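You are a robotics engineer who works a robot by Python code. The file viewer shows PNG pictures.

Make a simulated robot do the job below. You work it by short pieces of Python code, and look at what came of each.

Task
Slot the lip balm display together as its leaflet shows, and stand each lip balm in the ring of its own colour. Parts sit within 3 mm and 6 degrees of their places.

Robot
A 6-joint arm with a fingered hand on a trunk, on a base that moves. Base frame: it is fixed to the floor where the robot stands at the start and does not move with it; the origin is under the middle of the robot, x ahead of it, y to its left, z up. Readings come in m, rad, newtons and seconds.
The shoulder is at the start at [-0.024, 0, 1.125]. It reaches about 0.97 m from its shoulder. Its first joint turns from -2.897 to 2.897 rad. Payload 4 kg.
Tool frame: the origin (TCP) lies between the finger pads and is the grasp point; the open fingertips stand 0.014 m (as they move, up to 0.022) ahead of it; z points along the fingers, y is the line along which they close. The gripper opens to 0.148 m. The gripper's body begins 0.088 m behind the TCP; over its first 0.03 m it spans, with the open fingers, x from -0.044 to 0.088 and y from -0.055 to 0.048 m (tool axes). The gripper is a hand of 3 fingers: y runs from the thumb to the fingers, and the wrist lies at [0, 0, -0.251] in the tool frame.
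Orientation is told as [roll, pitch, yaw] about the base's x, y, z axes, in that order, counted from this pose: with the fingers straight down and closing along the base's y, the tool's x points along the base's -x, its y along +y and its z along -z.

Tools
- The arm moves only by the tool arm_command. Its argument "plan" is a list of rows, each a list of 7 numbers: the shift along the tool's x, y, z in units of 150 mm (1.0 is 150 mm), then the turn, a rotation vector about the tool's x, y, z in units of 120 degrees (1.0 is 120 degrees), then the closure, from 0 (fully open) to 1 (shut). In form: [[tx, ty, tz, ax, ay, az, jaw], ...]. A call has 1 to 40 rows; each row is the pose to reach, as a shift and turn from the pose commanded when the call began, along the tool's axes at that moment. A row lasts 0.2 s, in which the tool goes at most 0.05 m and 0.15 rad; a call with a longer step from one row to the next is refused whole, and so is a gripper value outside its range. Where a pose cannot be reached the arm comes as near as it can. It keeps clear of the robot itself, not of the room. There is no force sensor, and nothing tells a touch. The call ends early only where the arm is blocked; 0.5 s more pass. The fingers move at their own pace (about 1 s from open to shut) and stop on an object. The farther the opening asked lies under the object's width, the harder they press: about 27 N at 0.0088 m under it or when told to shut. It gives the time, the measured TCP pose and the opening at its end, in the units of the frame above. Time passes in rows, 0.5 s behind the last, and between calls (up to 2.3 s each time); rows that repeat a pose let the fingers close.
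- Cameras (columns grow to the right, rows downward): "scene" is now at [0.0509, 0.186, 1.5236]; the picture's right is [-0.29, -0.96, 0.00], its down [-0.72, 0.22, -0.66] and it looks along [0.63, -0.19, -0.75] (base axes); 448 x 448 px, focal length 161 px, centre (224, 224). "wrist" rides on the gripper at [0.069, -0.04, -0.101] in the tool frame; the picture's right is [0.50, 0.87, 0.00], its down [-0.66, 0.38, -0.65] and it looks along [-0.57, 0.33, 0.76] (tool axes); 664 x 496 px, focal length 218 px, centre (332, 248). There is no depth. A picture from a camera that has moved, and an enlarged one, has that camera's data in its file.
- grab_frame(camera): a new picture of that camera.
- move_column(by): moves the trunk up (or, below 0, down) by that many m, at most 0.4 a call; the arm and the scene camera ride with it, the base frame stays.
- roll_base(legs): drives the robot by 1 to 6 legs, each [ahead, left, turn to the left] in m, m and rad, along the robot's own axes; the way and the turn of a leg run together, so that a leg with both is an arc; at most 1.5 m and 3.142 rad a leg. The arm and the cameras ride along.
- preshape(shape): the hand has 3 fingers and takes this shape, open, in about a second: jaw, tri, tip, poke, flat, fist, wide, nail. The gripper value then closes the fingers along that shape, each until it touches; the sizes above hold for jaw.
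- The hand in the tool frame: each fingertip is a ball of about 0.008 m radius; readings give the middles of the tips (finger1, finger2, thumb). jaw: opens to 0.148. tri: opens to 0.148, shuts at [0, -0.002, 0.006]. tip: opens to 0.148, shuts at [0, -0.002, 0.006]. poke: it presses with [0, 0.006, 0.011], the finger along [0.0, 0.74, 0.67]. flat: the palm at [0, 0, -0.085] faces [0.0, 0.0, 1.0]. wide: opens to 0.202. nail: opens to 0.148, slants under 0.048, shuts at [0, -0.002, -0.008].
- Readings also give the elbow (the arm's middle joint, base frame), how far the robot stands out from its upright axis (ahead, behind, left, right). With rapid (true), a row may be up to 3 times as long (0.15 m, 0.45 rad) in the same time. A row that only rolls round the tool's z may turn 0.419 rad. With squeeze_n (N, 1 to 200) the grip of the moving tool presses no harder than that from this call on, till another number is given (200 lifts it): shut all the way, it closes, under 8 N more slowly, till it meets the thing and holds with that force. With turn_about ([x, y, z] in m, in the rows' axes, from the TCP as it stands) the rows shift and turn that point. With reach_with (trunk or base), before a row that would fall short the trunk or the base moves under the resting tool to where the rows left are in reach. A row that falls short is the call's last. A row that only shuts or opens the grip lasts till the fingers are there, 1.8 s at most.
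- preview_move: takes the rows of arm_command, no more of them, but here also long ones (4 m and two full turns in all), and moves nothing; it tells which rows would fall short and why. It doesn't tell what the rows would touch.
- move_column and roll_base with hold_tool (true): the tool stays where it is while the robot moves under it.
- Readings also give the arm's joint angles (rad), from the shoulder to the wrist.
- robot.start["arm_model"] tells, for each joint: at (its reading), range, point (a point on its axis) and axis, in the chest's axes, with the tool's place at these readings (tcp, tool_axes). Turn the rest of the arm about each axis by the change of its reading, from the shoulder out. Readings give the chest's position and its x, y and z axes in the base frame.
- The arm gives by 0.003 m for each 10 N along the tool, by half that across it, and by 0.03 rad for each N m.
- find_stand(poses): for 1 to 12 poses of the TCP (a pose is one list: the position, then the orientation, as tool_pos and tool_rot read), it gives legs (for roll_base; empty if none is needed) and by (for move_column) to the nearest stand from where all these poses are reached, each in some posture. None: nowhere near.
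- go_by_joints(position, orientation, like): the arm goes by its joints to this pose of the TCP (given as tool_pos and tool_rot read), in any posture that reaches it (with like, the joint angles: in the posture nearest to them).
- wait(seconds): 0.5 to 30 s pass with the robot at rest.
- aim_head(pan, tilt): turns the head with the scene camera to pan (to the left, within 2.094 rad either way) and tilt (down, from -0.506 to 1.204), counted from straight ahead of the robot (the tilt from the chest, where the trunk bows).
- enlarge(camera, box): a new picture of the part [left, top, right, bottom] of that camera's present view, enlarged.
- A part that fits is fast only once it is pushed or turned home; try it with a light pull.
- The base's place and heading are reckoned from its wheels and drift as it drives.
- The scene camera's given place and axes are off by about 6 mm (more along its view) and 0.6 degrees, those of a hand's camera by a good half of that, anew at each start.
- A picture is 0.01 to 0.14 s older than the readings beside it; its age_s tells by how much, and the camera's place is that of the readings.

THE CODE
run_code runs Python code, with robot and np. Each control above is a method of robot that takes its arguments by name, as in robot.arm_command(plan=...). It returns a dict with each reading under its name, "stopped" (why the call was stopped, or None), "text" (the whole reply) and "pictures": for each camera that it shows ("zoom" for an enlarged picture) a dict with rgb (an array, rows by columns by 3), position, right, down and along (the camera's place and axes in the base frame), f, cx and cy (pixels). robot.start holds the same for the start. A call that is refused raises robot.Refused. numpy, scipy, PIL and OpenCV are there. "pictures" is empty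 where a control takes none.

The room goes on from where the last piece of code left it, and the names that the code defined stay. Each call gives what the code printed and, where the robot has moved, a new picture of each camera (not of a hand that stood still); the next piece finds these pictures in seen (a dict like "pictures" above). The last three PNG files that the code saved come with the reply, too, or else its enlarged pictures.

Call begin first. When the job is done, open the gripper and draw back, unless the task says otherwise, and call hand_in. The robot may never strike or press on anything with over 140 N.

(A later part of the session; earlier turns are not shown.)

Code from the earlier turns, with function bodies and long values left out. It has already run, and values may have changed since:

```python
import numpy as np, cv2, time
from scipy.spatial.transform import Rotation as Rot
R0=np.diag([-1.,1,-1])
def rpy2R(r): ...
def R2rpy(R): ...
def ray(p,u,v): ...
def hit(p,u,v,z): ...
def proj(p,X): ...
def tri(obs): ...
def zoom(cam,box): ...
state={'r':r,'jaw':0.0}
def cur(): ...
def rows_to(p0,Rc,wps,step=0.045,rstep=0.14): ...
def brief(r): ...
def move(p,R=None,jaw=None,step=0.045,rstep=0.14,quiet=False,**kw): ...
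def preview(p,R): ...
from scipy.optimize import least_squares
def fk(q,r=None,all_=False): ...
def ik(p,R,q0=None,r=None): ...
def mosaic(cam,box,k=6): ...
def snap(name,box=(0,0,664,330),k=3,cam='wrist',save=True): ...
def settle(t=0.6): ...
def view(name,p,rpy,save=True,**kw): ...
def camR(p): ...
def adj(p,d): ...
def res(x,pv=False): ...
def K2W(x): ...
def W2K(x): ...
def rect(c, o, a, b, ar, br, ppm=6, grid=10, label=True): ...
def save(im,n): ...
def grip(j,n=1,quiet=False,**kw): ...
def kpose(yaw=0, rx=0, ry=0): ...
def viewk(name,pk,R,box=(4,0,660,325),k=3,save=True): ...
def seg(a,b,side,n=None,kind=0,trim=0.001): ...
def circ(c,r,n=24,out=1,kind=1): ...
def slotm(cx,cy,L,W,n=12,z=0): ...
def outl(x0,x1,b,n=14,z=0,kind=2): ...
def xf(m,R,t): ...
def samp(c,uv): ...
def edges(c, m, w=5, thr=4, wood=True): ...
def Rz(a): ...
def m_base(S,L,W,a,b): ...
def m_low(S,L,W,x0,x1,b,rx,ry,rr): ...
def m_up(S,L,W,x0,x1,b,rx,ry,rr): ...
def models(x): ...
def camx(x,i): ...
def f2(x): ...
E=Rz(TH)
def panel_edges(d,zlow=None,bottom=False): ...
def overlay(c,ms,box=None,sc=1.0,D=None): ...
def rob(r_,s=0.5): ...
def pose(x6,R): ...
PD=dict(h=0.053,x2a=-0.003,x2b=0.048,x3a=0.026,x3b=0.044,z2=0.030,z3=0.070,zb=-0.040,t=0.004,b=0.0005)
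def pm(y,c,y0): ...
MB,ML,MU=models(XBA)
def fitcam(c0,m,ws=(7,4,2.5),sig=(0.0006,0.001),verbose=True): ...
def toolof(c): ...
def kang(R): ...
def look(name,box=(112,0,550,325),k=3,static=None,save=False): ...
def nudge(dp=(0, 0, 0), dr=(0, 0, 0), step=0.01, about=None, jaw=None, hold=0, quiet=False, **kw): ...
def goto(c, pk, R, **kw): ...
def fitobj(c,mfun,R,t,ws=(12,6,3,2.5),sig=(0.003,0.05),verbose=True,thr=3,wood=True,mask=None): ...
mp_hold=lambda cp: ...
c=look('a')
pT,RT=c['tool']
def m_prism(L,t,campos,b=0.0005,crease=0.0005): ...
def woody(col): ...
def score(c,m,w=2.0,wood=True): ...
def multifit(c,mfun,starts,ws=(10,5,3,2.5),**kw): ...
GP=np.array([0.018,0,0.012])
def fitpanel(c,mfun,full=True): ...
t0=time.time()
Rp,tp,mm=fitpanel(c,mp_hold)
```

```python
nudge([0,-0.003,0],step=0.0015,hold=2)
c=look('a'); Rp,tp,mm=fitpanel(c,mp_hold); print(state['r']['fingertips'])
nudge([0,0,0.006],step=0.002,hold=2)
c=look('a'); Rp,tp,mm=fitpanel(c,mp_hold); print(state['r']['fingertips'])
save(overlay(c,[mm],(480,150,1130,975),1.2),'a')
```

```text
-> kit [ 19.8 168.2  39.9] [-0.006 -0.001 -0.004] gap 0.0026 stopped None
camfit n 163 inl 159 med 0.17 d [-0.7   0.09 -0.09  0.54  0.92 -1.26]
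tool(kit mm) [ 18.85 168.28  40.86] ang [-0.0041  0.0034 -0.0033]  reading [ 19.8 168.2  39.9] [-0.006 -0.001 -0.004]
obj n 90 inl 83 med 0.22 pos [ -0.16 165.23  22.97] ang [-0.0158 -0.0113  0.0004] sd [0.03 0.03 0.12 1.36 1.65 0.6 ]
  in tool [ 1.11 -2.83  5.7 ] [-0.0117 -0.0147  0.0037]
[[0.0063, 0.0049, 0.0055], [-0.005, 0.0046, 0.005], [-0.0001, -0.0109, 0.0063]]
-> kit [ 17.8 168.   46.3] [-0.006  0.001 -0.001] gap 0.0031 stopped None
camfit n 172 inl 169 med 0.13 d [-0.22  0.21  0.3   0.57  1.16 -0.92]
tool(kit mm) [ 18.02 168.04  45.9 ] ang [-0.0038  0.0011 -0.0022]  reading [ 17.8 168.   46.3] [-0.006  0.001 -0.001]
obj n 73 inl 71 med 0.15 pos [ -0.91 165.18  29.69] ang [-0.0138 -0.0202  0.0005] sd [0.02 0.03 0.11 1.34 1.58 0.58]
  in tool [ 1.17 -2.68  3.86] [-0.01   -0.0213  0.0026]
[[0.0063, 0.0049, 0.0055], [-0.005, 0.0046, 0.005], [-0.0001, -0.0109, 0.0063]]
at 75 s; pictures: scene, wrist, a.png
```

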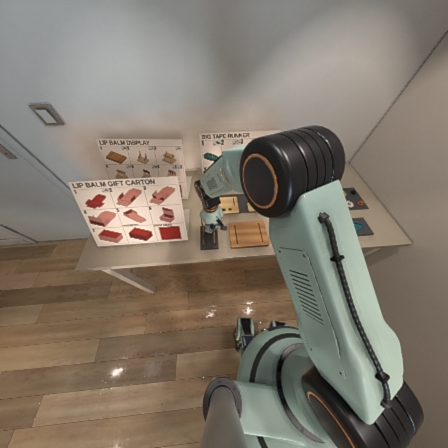

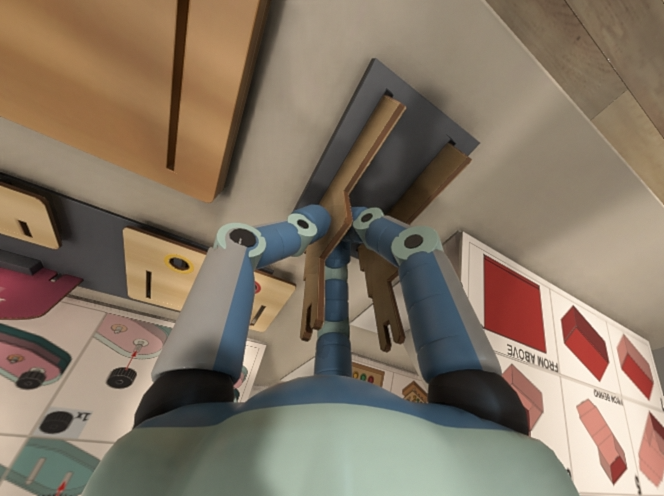

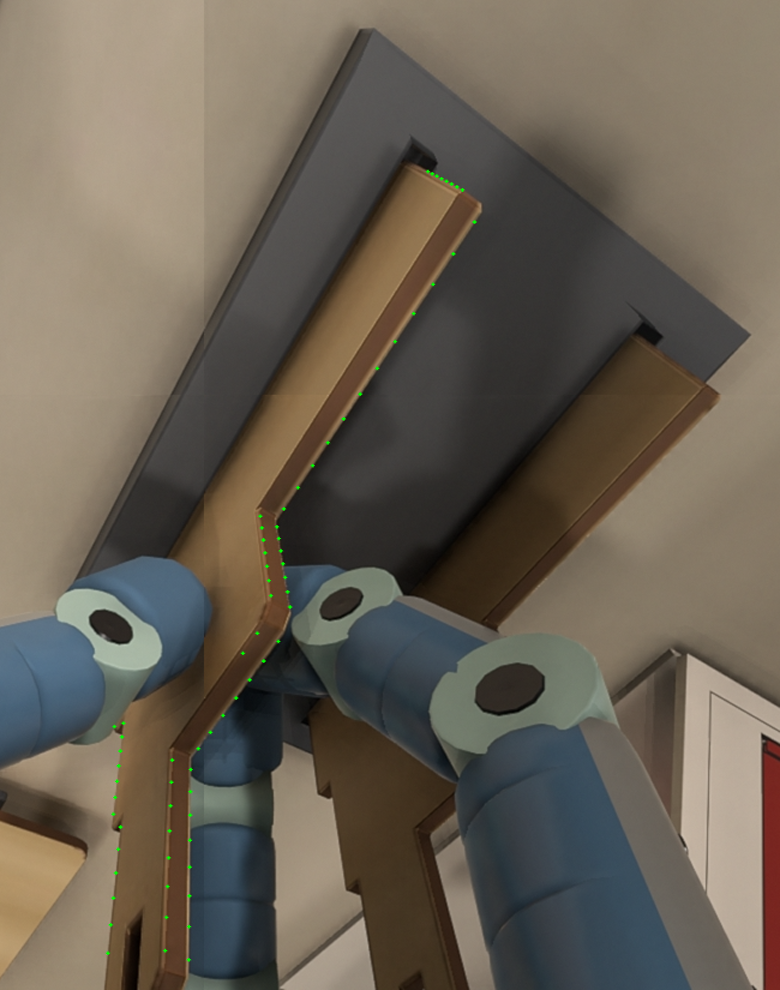

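```python
nudge([0,0,0.012],step=0.004)
nudge([0,0,0.035],step=0.008,hold=2)
c=look('a',box=(240,60,405,345),k=6)
save(c['rgb'],'a'); print(state['r']['fingertips'])
```

```text
-> kit [ 19.4 169.   56. ] [-0.006  0.001 -0.001] gap 0.0031 stopped None
-> kit [ 18.6 165.5  92. ] [-0.004  0.001 -0.001] gap 0.0031 stopped None
camfit n 50 inl 49 med 0.51 d [ 0.17 -0.18 -0.09  0.24  0.36 -0.21]
tool(kit mm) [ 18.84 166.87  92.23] ang [-0.0041 -0.0004 -0.0012]  reading [ 18.6 165.5  92. ] [-0.004  0.001 -0.001]
[[0.0063, 0.0049, 0.0055], [-0.005, 0.0046, 0.005], [-0.0001, -0.0109, 0.0063]]
at 78 s; pictures: scene, wrist, a.png
```

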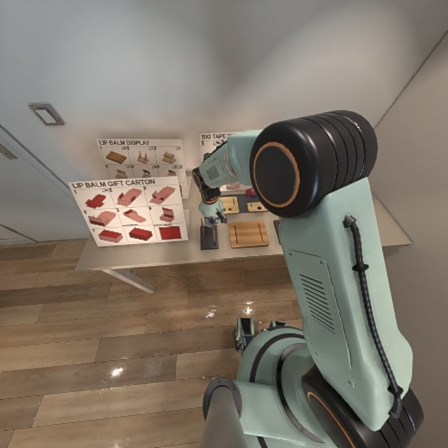

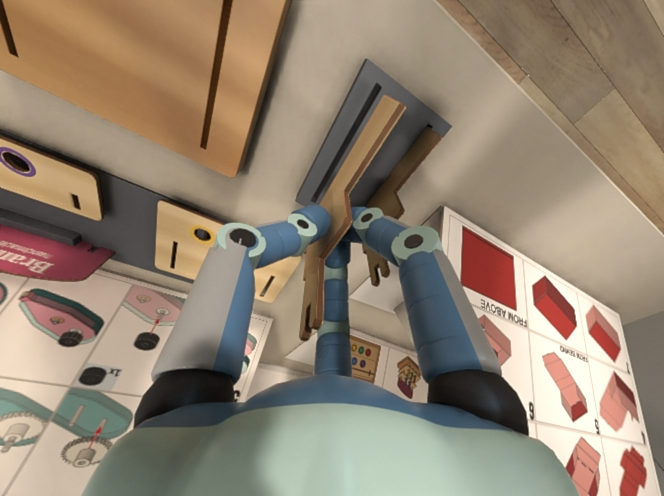

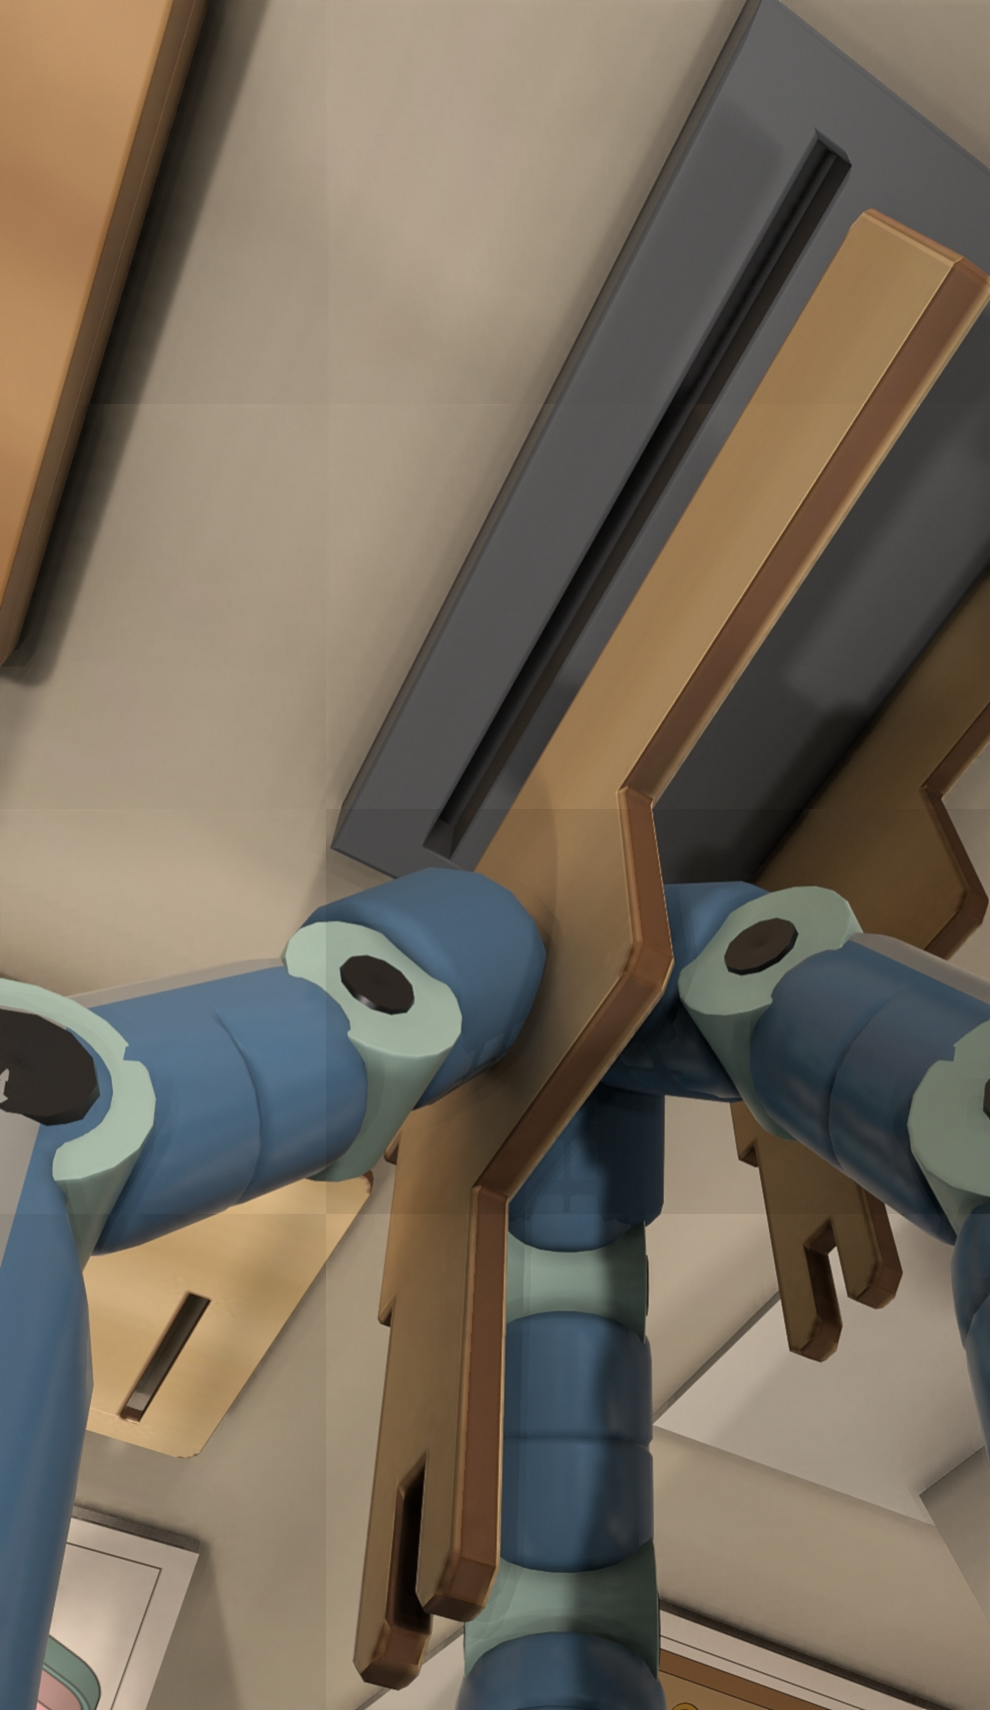

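```python
def extra_edges(d):
    return [((0.0325,0.058),(0.0325,0.067),(1,0),4),((0.0375,0.058),(0.0375,0.067),(-1,0),4),((0.028,d['z3']),(0.0315,d['z3']),(0,1),1),((0.0385,d['z3']),(0.042,d['z3']),(0,1),1)]
def mp_full(cp,d=None,crease=0.0005):
    d=d or PD
    return m_prism(panel_edges(d,bottom=True),d['t'],cp,d['b'],crease)
pT,RT=c['tool']
R_=RT@R0@Rot.from_euler('xyz',[-0.011,-0.014,0.003]).as_matrix(); t_=pT+RT@[0.0011,-0.0028,0.0056]-R_@GP
Rp,tp,mm=fitobj(c,lambda cp:m_prism(panel_edges(PD),PD['t'],cp,PD['b']),R_,t_,ws=(4,3,2))
print((RT.T@(tp+Rp@GP-pT)*1000).round(2),Rot.from_matrix(R0@RT.T@Rp).as_rotvec().round(4))
im=rect(c,tp+Rp@[0,-0.002,0],Rp[:,0],Rp[:,2],(-60,60),(-50,76),ppm=9)
save(im,'a')
save(overlay(c,[mm],(330,150,990,1700),1),'b')
```

```text
obj n 91 inl 89 med 0.12 pos [ -0.   164.03  73.89] ang [-0.0061 -0.0198  0.0034] sd [0.02 0.03 0.1  1.   1.16 0.58]
[ 1.09 -2.68  6.  ] [-0.0019 -0.0194  0.0046]
at 78 s; pictures: a.png, b.png
```

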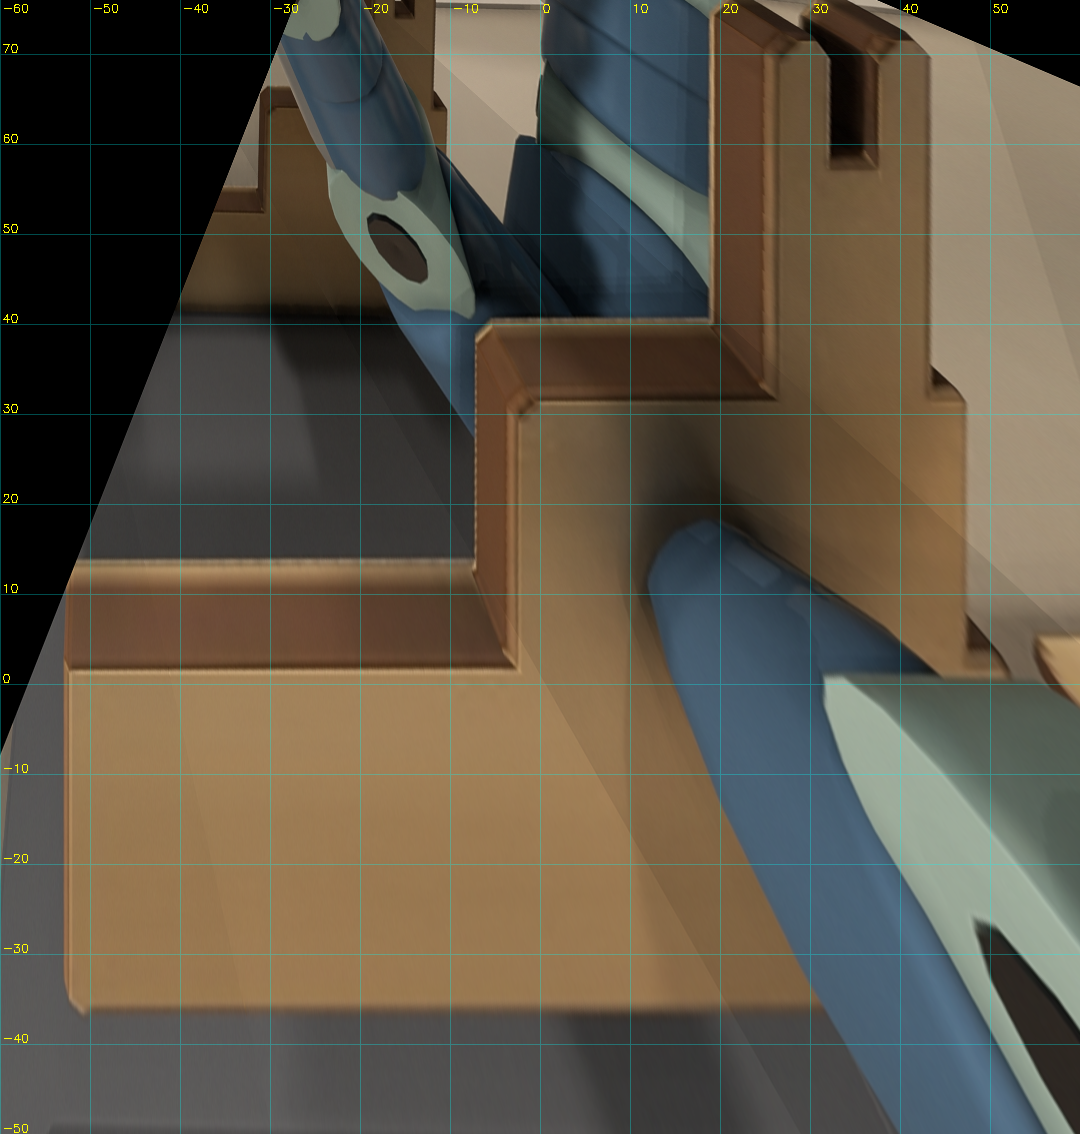

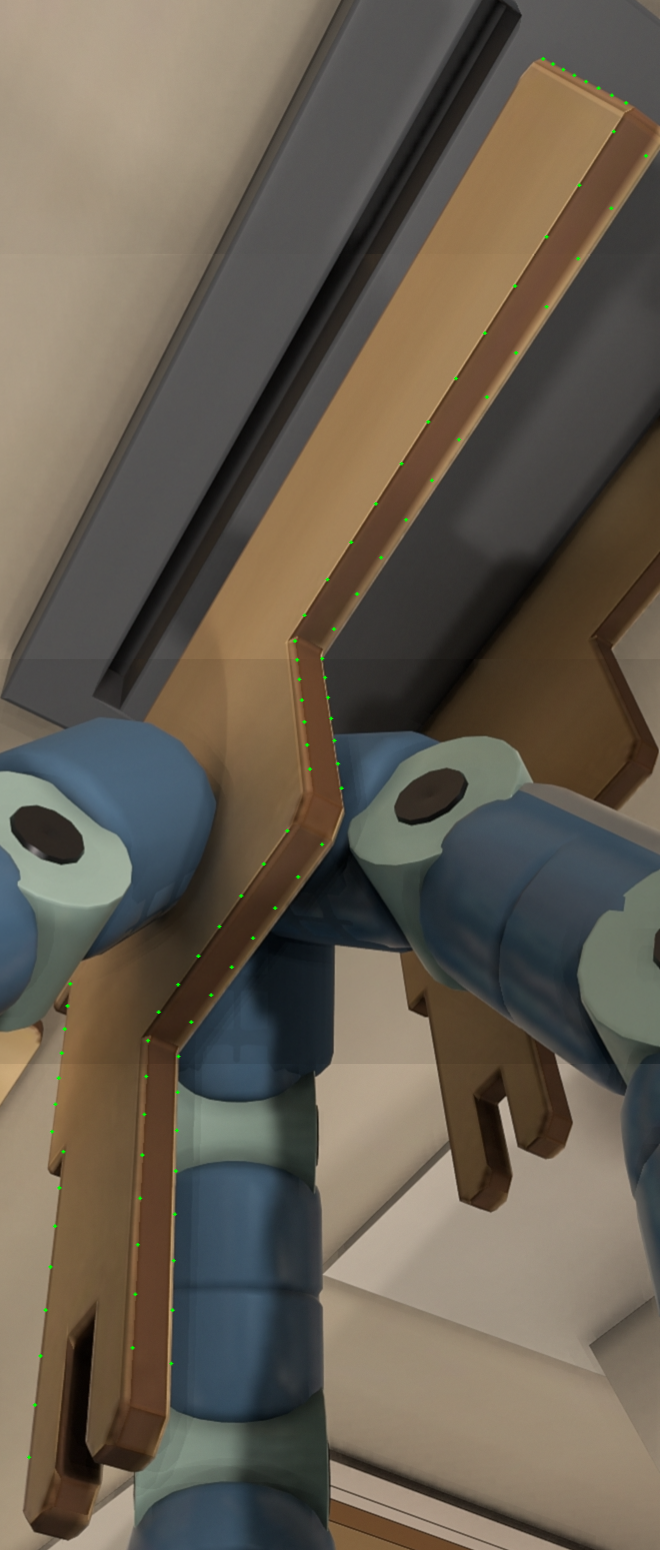

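```python
_edges0=edges
def edges(c,m,w=5,thr=4,wood=True):
    pt,n,ok=_edges0(c,m,w,thr,wood)
    i5=m[:,9]==5
    if i5.any():
        if '_w' not in c:
            f_=c['rgb'].astype(np.float32); W=(f_[...,0]-f_[...,2])/(f_.sum(2)+30)
            c['_w']=np.repeat((np.clip(W,0.03,0.2)*600)[...,None],3,2).astype(np.float32)
        c2=dict(c); c2['_f']=c['_w']; m2=m[i5].copy(); m2[:,9]=0
        p2,n2,ok2=_edges0(c2,m2,w,4,False); pt[i5]=p2; n[i5]=n2; ok[i5]=ok2
    return pt,n,ok
def m_sil(L,t,campos,b=0.0007,kind=5):
    sn=1.0 if campos[1]>0 else -1.0; out=[]
    for a,b_,n,k in L:
        a3=np.array([a[0],0,a[1]]);b3=np.array([b_[0],0,b_[1]]);n3=np.array([n[0],0,n[1]],float)
        T=(b3-a3)/np.linalg.norm(b3-a3); Y=np.array([0,1.,0])
        mm=np.cross(T,a3-campos); mm/=np.linalg.norm(mm); mm*=np.sign(mm@n3)
        cand=[s_*Y*(t/2)-n3*b for s_ in (-1,1)]+[s_*Y*(t/2-b) for s_ in (-1,1)]
        off=max(cand,key=lambda o:o@mm)
        out.append(seg(a3+off,b3+off,-mm,k,kind,0.002))
    return np.vstack(out)
c=look('a',box=(280,70,420,345),k=6,static=['base','low'])
pT,RT=c['tool']
for b in (0.0005,0.0007,0.001):
    R_=RT@R0@Rot.from_euler('xyz',[-0.005,-0.018,0.004]).as_matrix(); t_=pT+RT@[0.0011,-0.0027,0.0042]-R_@GP
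    Rp,tp,mm=fitobj(c,lambda cp:m_sil(panel_edges(PD),PD['t'],cp,b),R_,t_,ws=(4,3,2))
    sc=[]
    for zb in np.arange(-0.043,-0.035,0.0001):
        d=dict(PD,zb=zb); m=xf(m_sil(panel_edges(d,bottom=True)[-1:],0.004,Rp.T@(c['position']-tp),b),Rp,tp)
        pt,n,ok=edges(c,m,4); r_=((proj(c,m[:,:3])-pt)*n).sum(1)[ok]; sc.append((abs(np.median(r_)) if ok.sum()>8 else 99,zb,np.std(r_[:14])))
    print(b,(RT.T@(tp+Rp@GP-pT)*1000).round(2),Rot.from_matrix(R0@RT.T@Rp).as_rotvec().round(4),min(sc))
save(overlay(c,[mm],(60,100,840,1650),1),'b')
```

```text
camfit n 9 inl 9 med 0.19 d [ 0.14  0.1   0.02 -0.07  0.12 -0.02]
tool(kit mm) [ 19.14 166.98  92.36] ang [-0.004  -0.0007 -0.0015]  reading [ 18.6 165.5  92. ] [-0.004  0.001 -0.001]
obj n 56 inl 55 med 0.29 pos [  0.36 164.3   75.46] ang [-0.0065 -0.0146  0.0024] sd [0.04 0.04 0.13 1.58 1.7  0.73]
numpy/_core/_methods.py:222: RuntimeWarning: Degrees of freedom <= 0 for slice
  ret = _var(a, axis=axis, dtype=dtype, out=out, ddof=ddof,
numpy/_core/_methods.py:180: RuntimeWarning: invalid value encountered in divide
  arrmean = um.true_divide(arrmean, div, out=arrmean,
numpy/_core/_methods.py:214: RuntimeWarning: invalid value encountered in scalar divide
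  ret = ret.dtype.type(ret / rcount)
0.0005 [ 0.96 -2.54  4.65] [-0.0025 -0.0138  0.0039] (np.float64(0.04527905699797212), np.float64(-0.03919999999999989), np.float64(0.22649009871729317))
obj n 57 inl 57 med 0.13 pos [  0.24 164.21  75.81] ang [-0.0072 -0.0187  0.0004] sd [0.03 0.03 0.11 1.18 1.26 0.72]
0.0007 [ 1.13 -2.65  4.23] [-0.0031 -0.018   0.0019] (np.float64(0.041956579312687536), np.float64(-0.03929999999999989), np.float64(0.38859947978687465))
obj n 56 inl 52 med 0.26 pos [  0.06 164.2   76.09] ang [-0.0064 -0.0245 -0.0032] sd [0.04 0.04 0.13 1.5  1.58 0.81]
0.001 [ 1.38 -2.74  3.84] [-0.0024 -0.0238 -0.0017] (np.float64(0.018746256828313226), np.float64(-0.03999999999999991), np.float64(0.7404211837940964))
at 78 s; pictures: b.png
```

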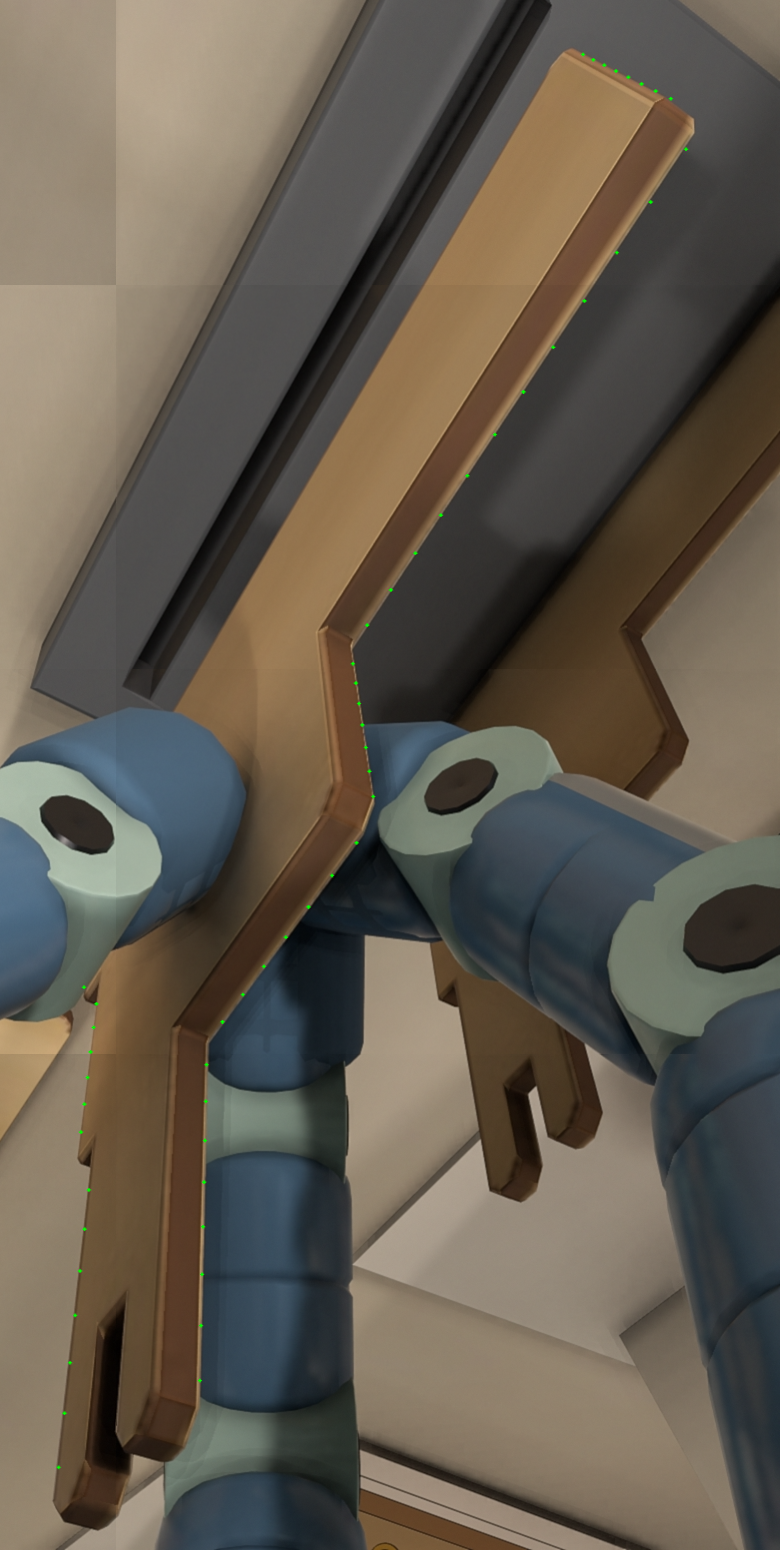

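```python
PD['zb']=-0.0393; PD['b']=0.00065
mp_sil=lambda cp:m_sil(panel_edges(PD,bottom=True),PD['t'],cp,PD['b'])
Rp,tp,mm=fitobj(c,mp_sil,Rp,tp,ws=(4,3,2))
state['held']=(RT.T@Rp,RT.T@(tp-pT)); print((RT.T@(tp+Rp@GP-pT)*1000).round(2),Rot.from_matrix(R0@RT.T@Rp).as_rotvec().round(4))
def held_world(c):
    pT,RT=c['tool']; return RT@state['held'][0],pT+RT@state['held'][1]
def tool_for(pk,Rk=np.eye(3)):
    Rh,th=state['held']; RT=E@Rk@Rh.T; return W2K(K2W(pk)-RT@th),RT
pk,RT_=tool_for([0,-0.060,0.076]); print(pk,kang(RT_))
move(K2W(pk),RT_,step=0.025)
pk,RT_=tool_for([0,-0.060,0.050])
p0,Rc=cur(); nudge(pk-W2K(p0),E.T@Rot.from_matrix(RT_@Rc.T).as_rotvec(),hold=3)
c=look('a',box=(222,0,550,325),k=3,static=['base'])
Rp,tp=held_world(c); print(W2K(tp)*1000,Rot.from_matrix(E.T@Rp).as_rotvec())
save(overlay(c,[xf(mp_sil(Rp.T@(c['position']-tp)),Rp,tp),MB],None,1.3),'a')
```

```text
obj n 77 inl 77 med 0.11 pos [  0.26 164.2   75.86] ang [-0.0066 -0.0184  0.0018] sd [0.03 0.03 0.12 0.67 1.24 0.58]
[ 1.11 -2.65  4.18] [-0.0026 -0.0177  0.0033]
[ 0.0192 -0.0574  0.0922] [ 0.0026  0.0177 -0.0033]
t 79.9 pos [0.4742, 0.0891, 0.9109] rot [0.003, 0.008, 0.181] gap 0.0031 q [-0.18, 0.517, 0.0, 1.789, -0.035, 0.714, -1.545] stopped None
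-> kit [ 18.8 -54.8  68.4] [ 0.001  0.028 -0.004] gap 0.0031 stopped None
camfit n 106 inl 101 med 0.18 d [-0.15  0.24  0.38 -0.17 -0.52  0.39]
tool(kit mm) [ 19.04 -53.94  67.72] ang [ 0.0018  0.0272 -0.0021]  reading [ 18.8 -54.8  68.4] [ 0.001  0.028 -0.004]
[ -0.2961 -56.6075  51.7343] [-0.0008  0.0095  0.0012]
at 81 s; pictures: scene, wrist, a.png
```

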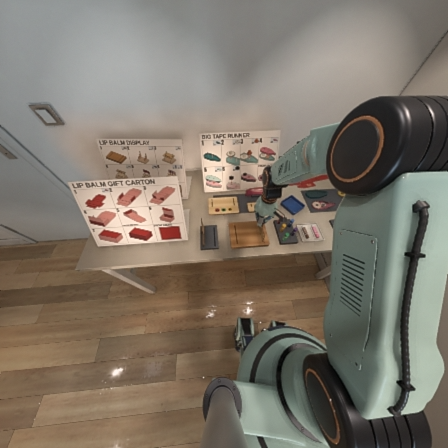

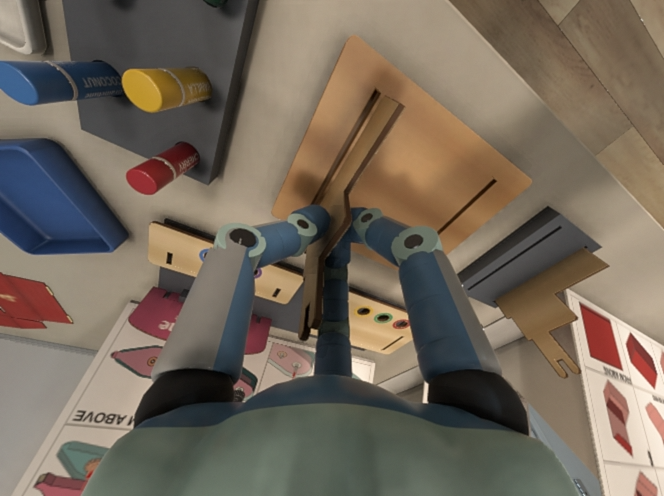

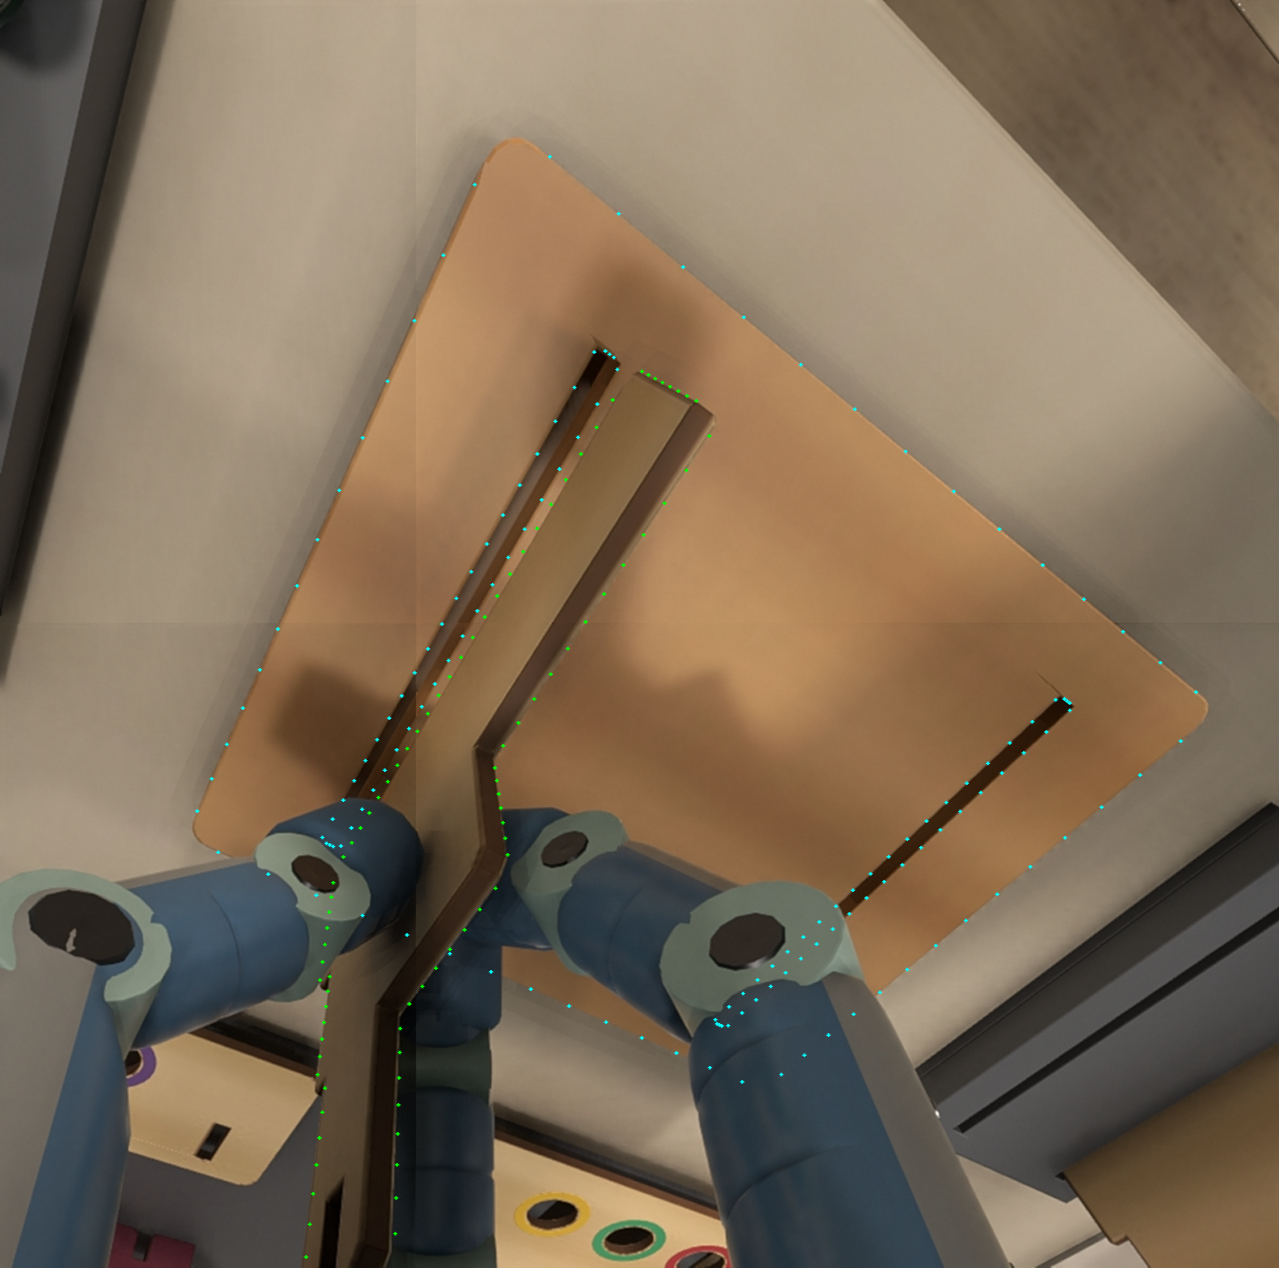

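```python
import io,contextlib
def qlook(box=(255,0,476,325),k=3,static=['base']):
    with contextlib.redirect_stdout(io.StringIO()): c=look('a',box=box,k=k,static=static)
    return c
BP=np.array([0,0,-0.040])
def perr(c,pk,show=True,tag=''):
    Rp,tp=held_world(c); e=W2K(tp+Rp@BP)-np.array(pk); a=Rot.from_matrix(E.T@Rp).as_rotvec()
    if show: print(tag,'err mm',(e*1000).round(2),'mrad',(a*1000).round(1),'q',state['r']['joint angles'])
    return e,a,tp+Rp@BP
tgt=[0,-0.060,0.008]
e,a,pw=perr(c,tgt)
nudge(-e,-a,about=pw,hold=2,quiet=True); c=qlook(); perr(c,tgt,tag='corr')
settle(1.0); c=qlook(); perr(c,tgt,tag='wait')
for d in ([0,0,0.005],[0,0,-0.005],[0,0.003,0],[0,-0.003,0],[0,-0.003,0],[0,0.003,0],[0.003,0,0],[-0.003,0,0],[-0.003,0,0],[0.003,0,0]):
    nudge(d,hold=2,quiet=True); c=qlook(); perr(c,tgt,tag=str(d))
```

```text
err mm [-0.68  3.36  3.74] mrad [-0.8  9.5  1.2] q [-0.183, 0.571, 0.0, 1.778, -0.035, 0.688, -1.539]
corr err mm [-1.16 -0.68  0.17] mrad [-2.5 -0.7  0.7] q [-0.176, 0.572, 0.0, 1.791, -0.035, 0.667, -1.546]
wait err mm [-1.27 -0.69  0.16] mrad [-2.7 -0.7  0.4] q [-0.176, 0.572, 0.0, 1.791, -0.037, 0.667, -1.546]
[0, 0, 0.005] err mm [-0.15  0.82  4.16] mrad [-1.6 -0.  -0.1] q [-0.18, 0.567, 0.0, 1.787, -0.037, 0.675, -1.543]
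[0, 0, -0.005] err mm [-1.1   0.02 -0.49] mrad [-0.9  0.2 -0.8] q [-0.178, 0.574, 0.0, 1.789, -0.037, 0.667, -1.545]
[0, 0.003, 0] err mm [-0.6   2.44 -0.68] mrad [ 0.2  1.1 -0.1] q [-0.182, 0.574, 0.0, 1.789, -0.037, 0.667, -1.539]
[0, -0.003, 0] err mm [-0.26 -1.17 -0.94] mrad [-1.2 -0.8  1.4] q [-0.175, 0.576, 0.0, 1.789, -0.035, 0.665, -1.548]
[0, -0.003, 0] err mm [-1.05 -4.31  0.14] mrad [-2.3 -0.8  1.7] q [-0.169, 0.572, 0.0, 1.791, -0.035, 0.667, -1.555]
[0, 0.003, 0] err mm [-0.84 -0.04 -0.71] mrad [-2.   0.6 -0.2] q [-0.176, 0.574, 0.0, 1.789, -0.037, 0.667, -1.546]
[0.003, 0, 0] err mm [ 2.89 -0.74 -0.24] mrad [-1.6 -0.8  0.1] q [-0.176, 0.581, 0.0, 1.775, -0.035, 0.674, -1.546]
[-0.003, 0, 0] err mm [-0.77 -1.46 -0.44] mrad [-1.7  0.1 -0.2] q [-0.175, 0.574, 0.0, 1.789, -0.035, 0.665, -1.548]
[-0.003, 0, 0] err mm [-3.93 -2.18 -0.41] mrad [-2.9  1.   0.3] q [-0.173, 0.569, 0.0, 1.801, -0.035, 0.658, -1.55]
[0.003, 0, 0] err mm [ 0.1  -1.91 -0.42] mrad [-2.   0.3  0.9] q [-0.173, 0.574, 0.0, 1.787, -0.035, 0.668, -1.55]
at 90 s; pictures: scene, wrist, 320_zoom.png, 321_zoom.png, 322_zoom.png
```

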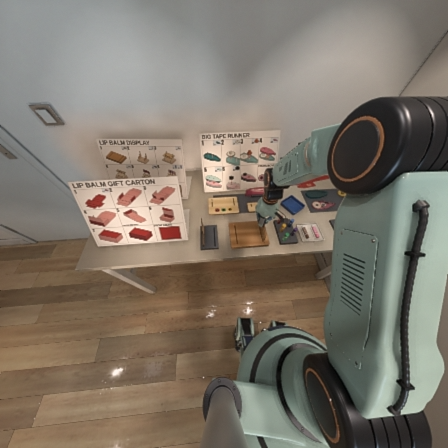

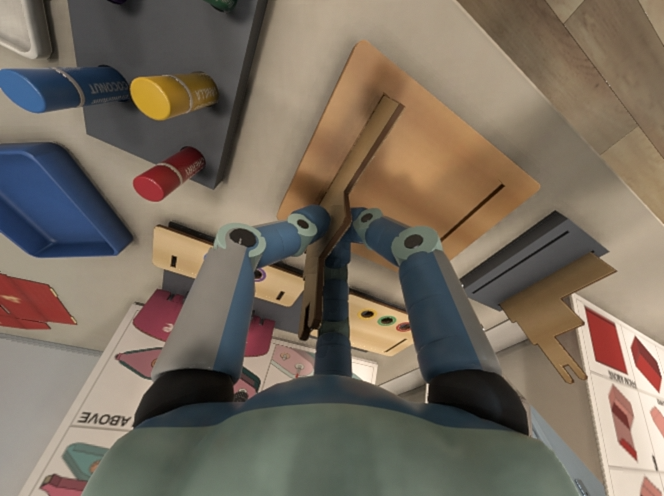

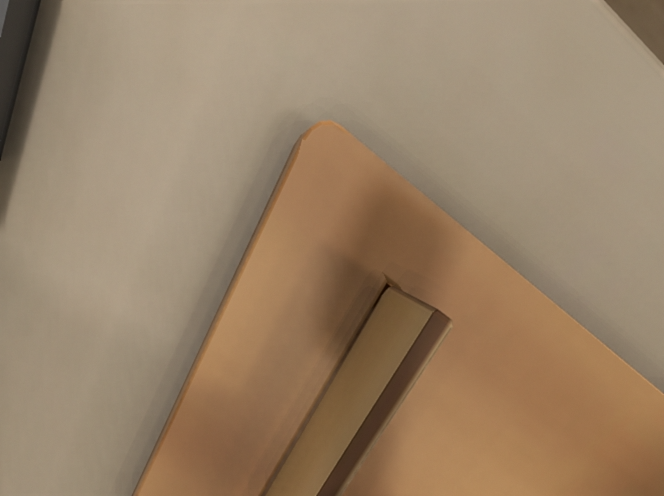

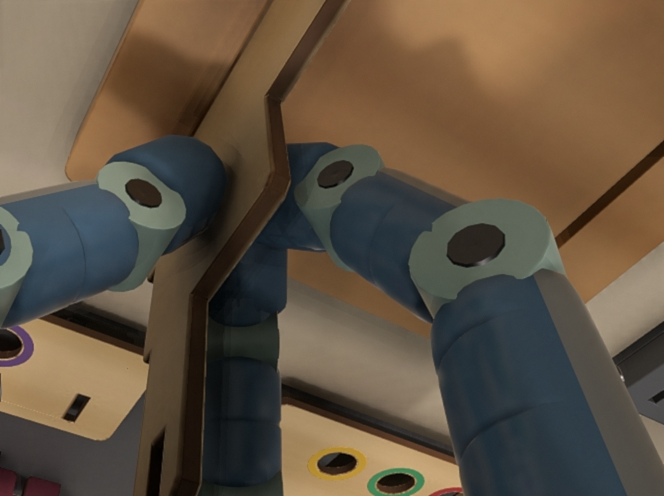

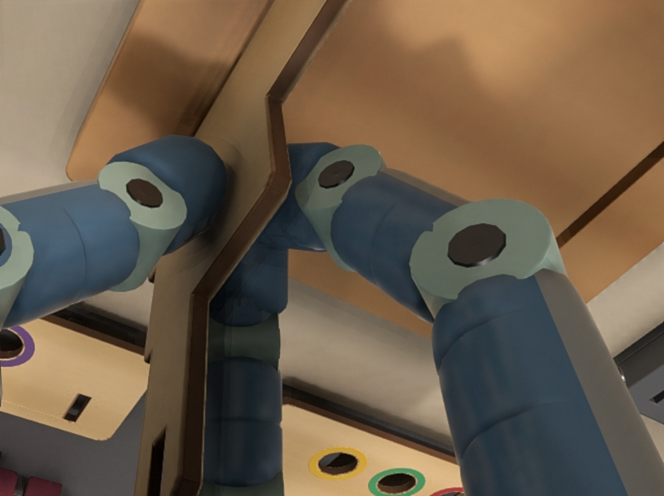

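```python
def servo(tgt,tol=(0.0006,0.00035,0.0007),atol=(0.012,0.012,0.004),n=10,gain=0.8,lookf=None):
    lookf=lookf or qlook
    for i in range(n):
        c=lookf(); e,a,pw=perr(c,tgt,tag=str(i))
        if np.all(np.abs(e)<tol) and np.all(np.abs(a)<atol): break
        if i==n-1: break
        e=np.where(np.abs(e)>np.array(tol)*0.6,e,0); a=np.where(np.abs(a)>np.array(atol)*0.8,a,0)
        nudge(-gain*e,-gain*a,about=pw,hold=2,quiet=True)
    return c
c=servo([0,-0.060,0.004],n=4)
c=servo([0,-0.060,0.002])
c=look('a',box=(290,50,420,230),k=6,static=['base']); perr(c,[0,-0.060,0.002])
Rp,tp=held_world(c)
save(overlay(c,[xf(mp_sil(Rp.T@(c['position']-tp)),Rp,tp),MB],None,1.0),'a')
```

```text
0 err mm [ 0.11 -1.92  3.59] mrad [-2.   0.3  0.9] q [-0.173, 0.574, 0.0, 1.787, -0.035, 0.668, -1.55]
1 err mm [-0.13  0.56 -0.2 ] mrad [-1.8 -0.2 -1. ] q [-0.178, 0.581, 0.0, 1.785, -0.037, 0.661, -1.545]
2 err mm [-0.16  0.58 -0.17] mrad [-1.8 -0.1 -0.8] q [-0.176, 0.581, 0.0, 1.787, -0.037, 0.661, -1.545]
3 err mm [-0.44 -1.46  0.46] mrad [-2.6 -0.5  0.8] q [-0.175, 0.581, 0.0, 1.787, -0.035, 0.661, -1.548]
0 err mm [-0.43 -1.44  2.45] mrad [-2.6 -0.6  0.8] q [-0.175, 0.581, 0.0, 1.787, -0.035, 0.661, -1.548]
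1 err mm [-0.37 -0.11 -0.22] mrad [-1.9 -0.8 -1.6] q [-0.176, 0.586, 0.0, 1.785, -0.037, 0.656, -1.546]
camfit n 26 inl 26 med 0.29 d [ 0.56  0.57  0.34 -0.34  0.33 -0.03]
tool(kit mm) [ 18.79 -57.51  58.73] ang [ 0.001   0.0168 -0.0047]  reading [ 18.7 -59.2  59.4] [ 0.001  0.016 -0.004]
 err mm [-0.35 -0.2   0.55] mrad [-1.6 -0.9 -1.4] q [-0.176, 0.586, 0.0, 1.785, -0.037, 0.656, -1.546]
at 93 s; pictures: scene, wrist, a.png
```

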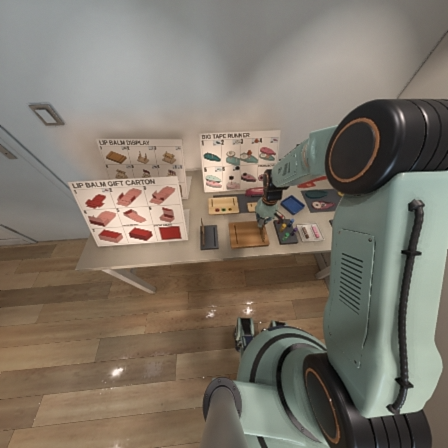

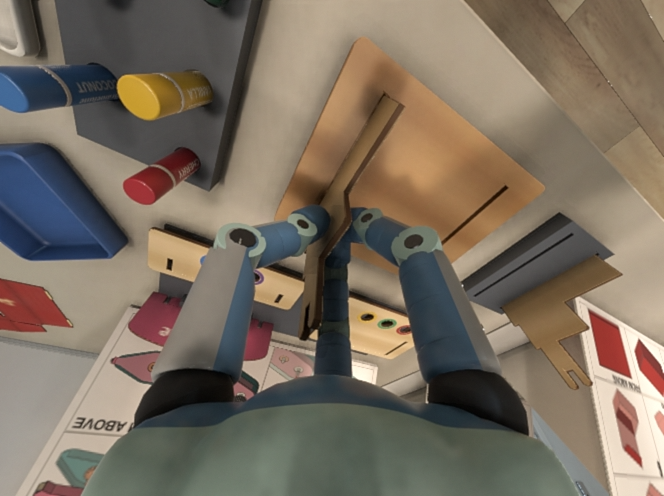

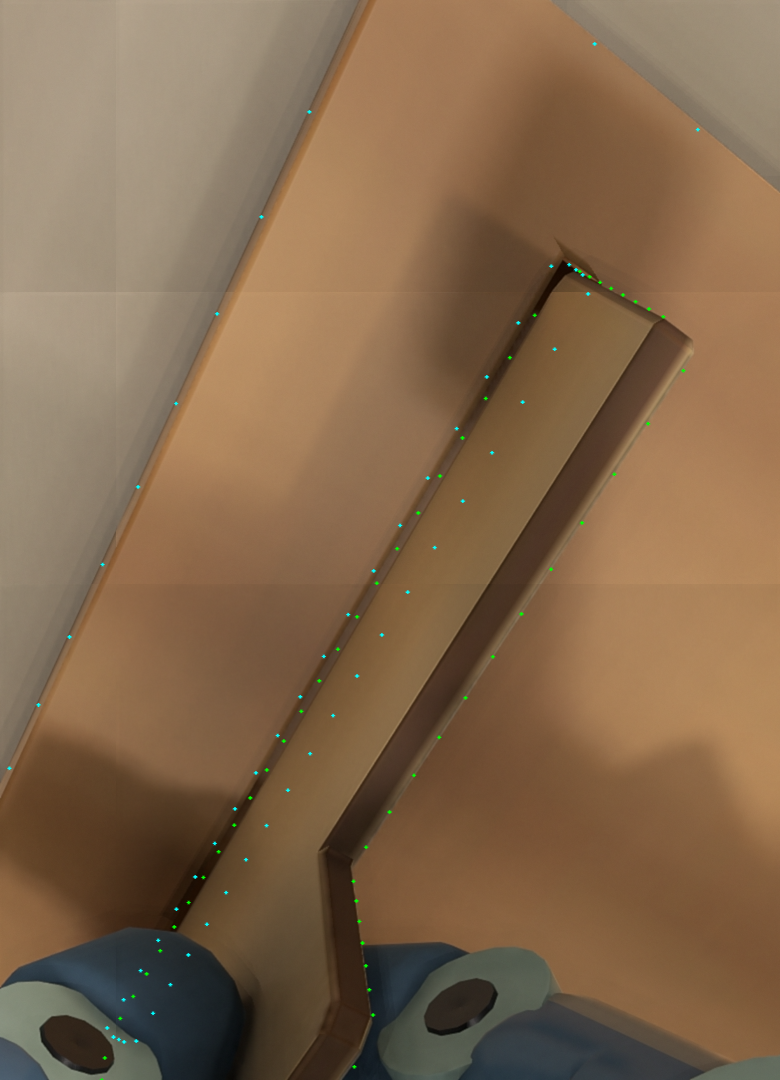

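```python
def mp_in(cp,zlow=-0.02):
    m=m_sil(panel_edges(PD,zlow),PD['t'],cp,PD['b']); m[:20,9]=3; return m
def check_panel(tgt,box=(255,0,476,325),k=3,sv=True):
    c=qlook(box,k); Rp,tp=held_world(c); pT,RT=c['tool']
    st=[(Rp@Rot.from_euler('x',a).as_matrix(),tp+Rp@GP-Rp@Rot.from_euler('x',a).as_matrix()@GP+[0,0,dz]) for a in (-0.04,0,0.04) for dz in (0,0.002)]
    Rp,tp,mm=multifit(c,mp_in,st,ws=(5,3,2))
    state['held']=(RT.T@Rp,RT.T@(tp-pT)); print('  in tool',(RT.T@(tp+Rp@GP-pT)*1000).round(2),Rot.from_matrix(R0@RT.T@Rp).as_rotvec().round(4),'tool z',W2K(pT)[2])
    perr(c,tgt)
    if sv: save(overlay(c,[mm,MB],(0,100,663,975),1.3),'a')
    return c
c=check_panel([0,-0.060,0])
nudge([0,0,-0.005],step=0.0015,hold=2)
c=check_panel([0,-0.060,0])
```

```text
obj n 49 inl 47 med 0.22 pos [ -0.3  -59.84  41.28] ang [0.0116 0.0024 0.0007] sd [0.03 0.04 0.13 1.84 2.12 0.76]
  in tool [ 0.96 -2.57  4.75] [ 0.0109 -0.0144  0.0058] tool z 0.05797114459467755
 err mm [-0.4   0.62  1.28] mrad [11.6  2.4  0.7] q [-0.176, 0.586, 0.0, 1.785, -0.037, 0.656, -1.546]
-> kit [ 18.6 -57.4  54.4] [ 0.001  0.016 -0.004] gap 0.0031 stopped None
obj n 48 inl 43 med 0.22 pos [ -0.03 -59.59  36.69] ang [0.011  0.0044 0.0025] sd [0.03 0.04 0.13 1.96 2.2  0.77]
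  in tool [ 0.93 -2.54  4.85] [ 0.0106 -0.0129  0.0059] tool z 0.053449113503506444
 err mm [-0.2   0.85 -3.31] mrad [11.   4.4  2.5] q [-0.176, 0.593, 0.0, 1.789, -0.037, 0.648, -1.545]
at 94 s; pictures: scene, wrist, a.png
```

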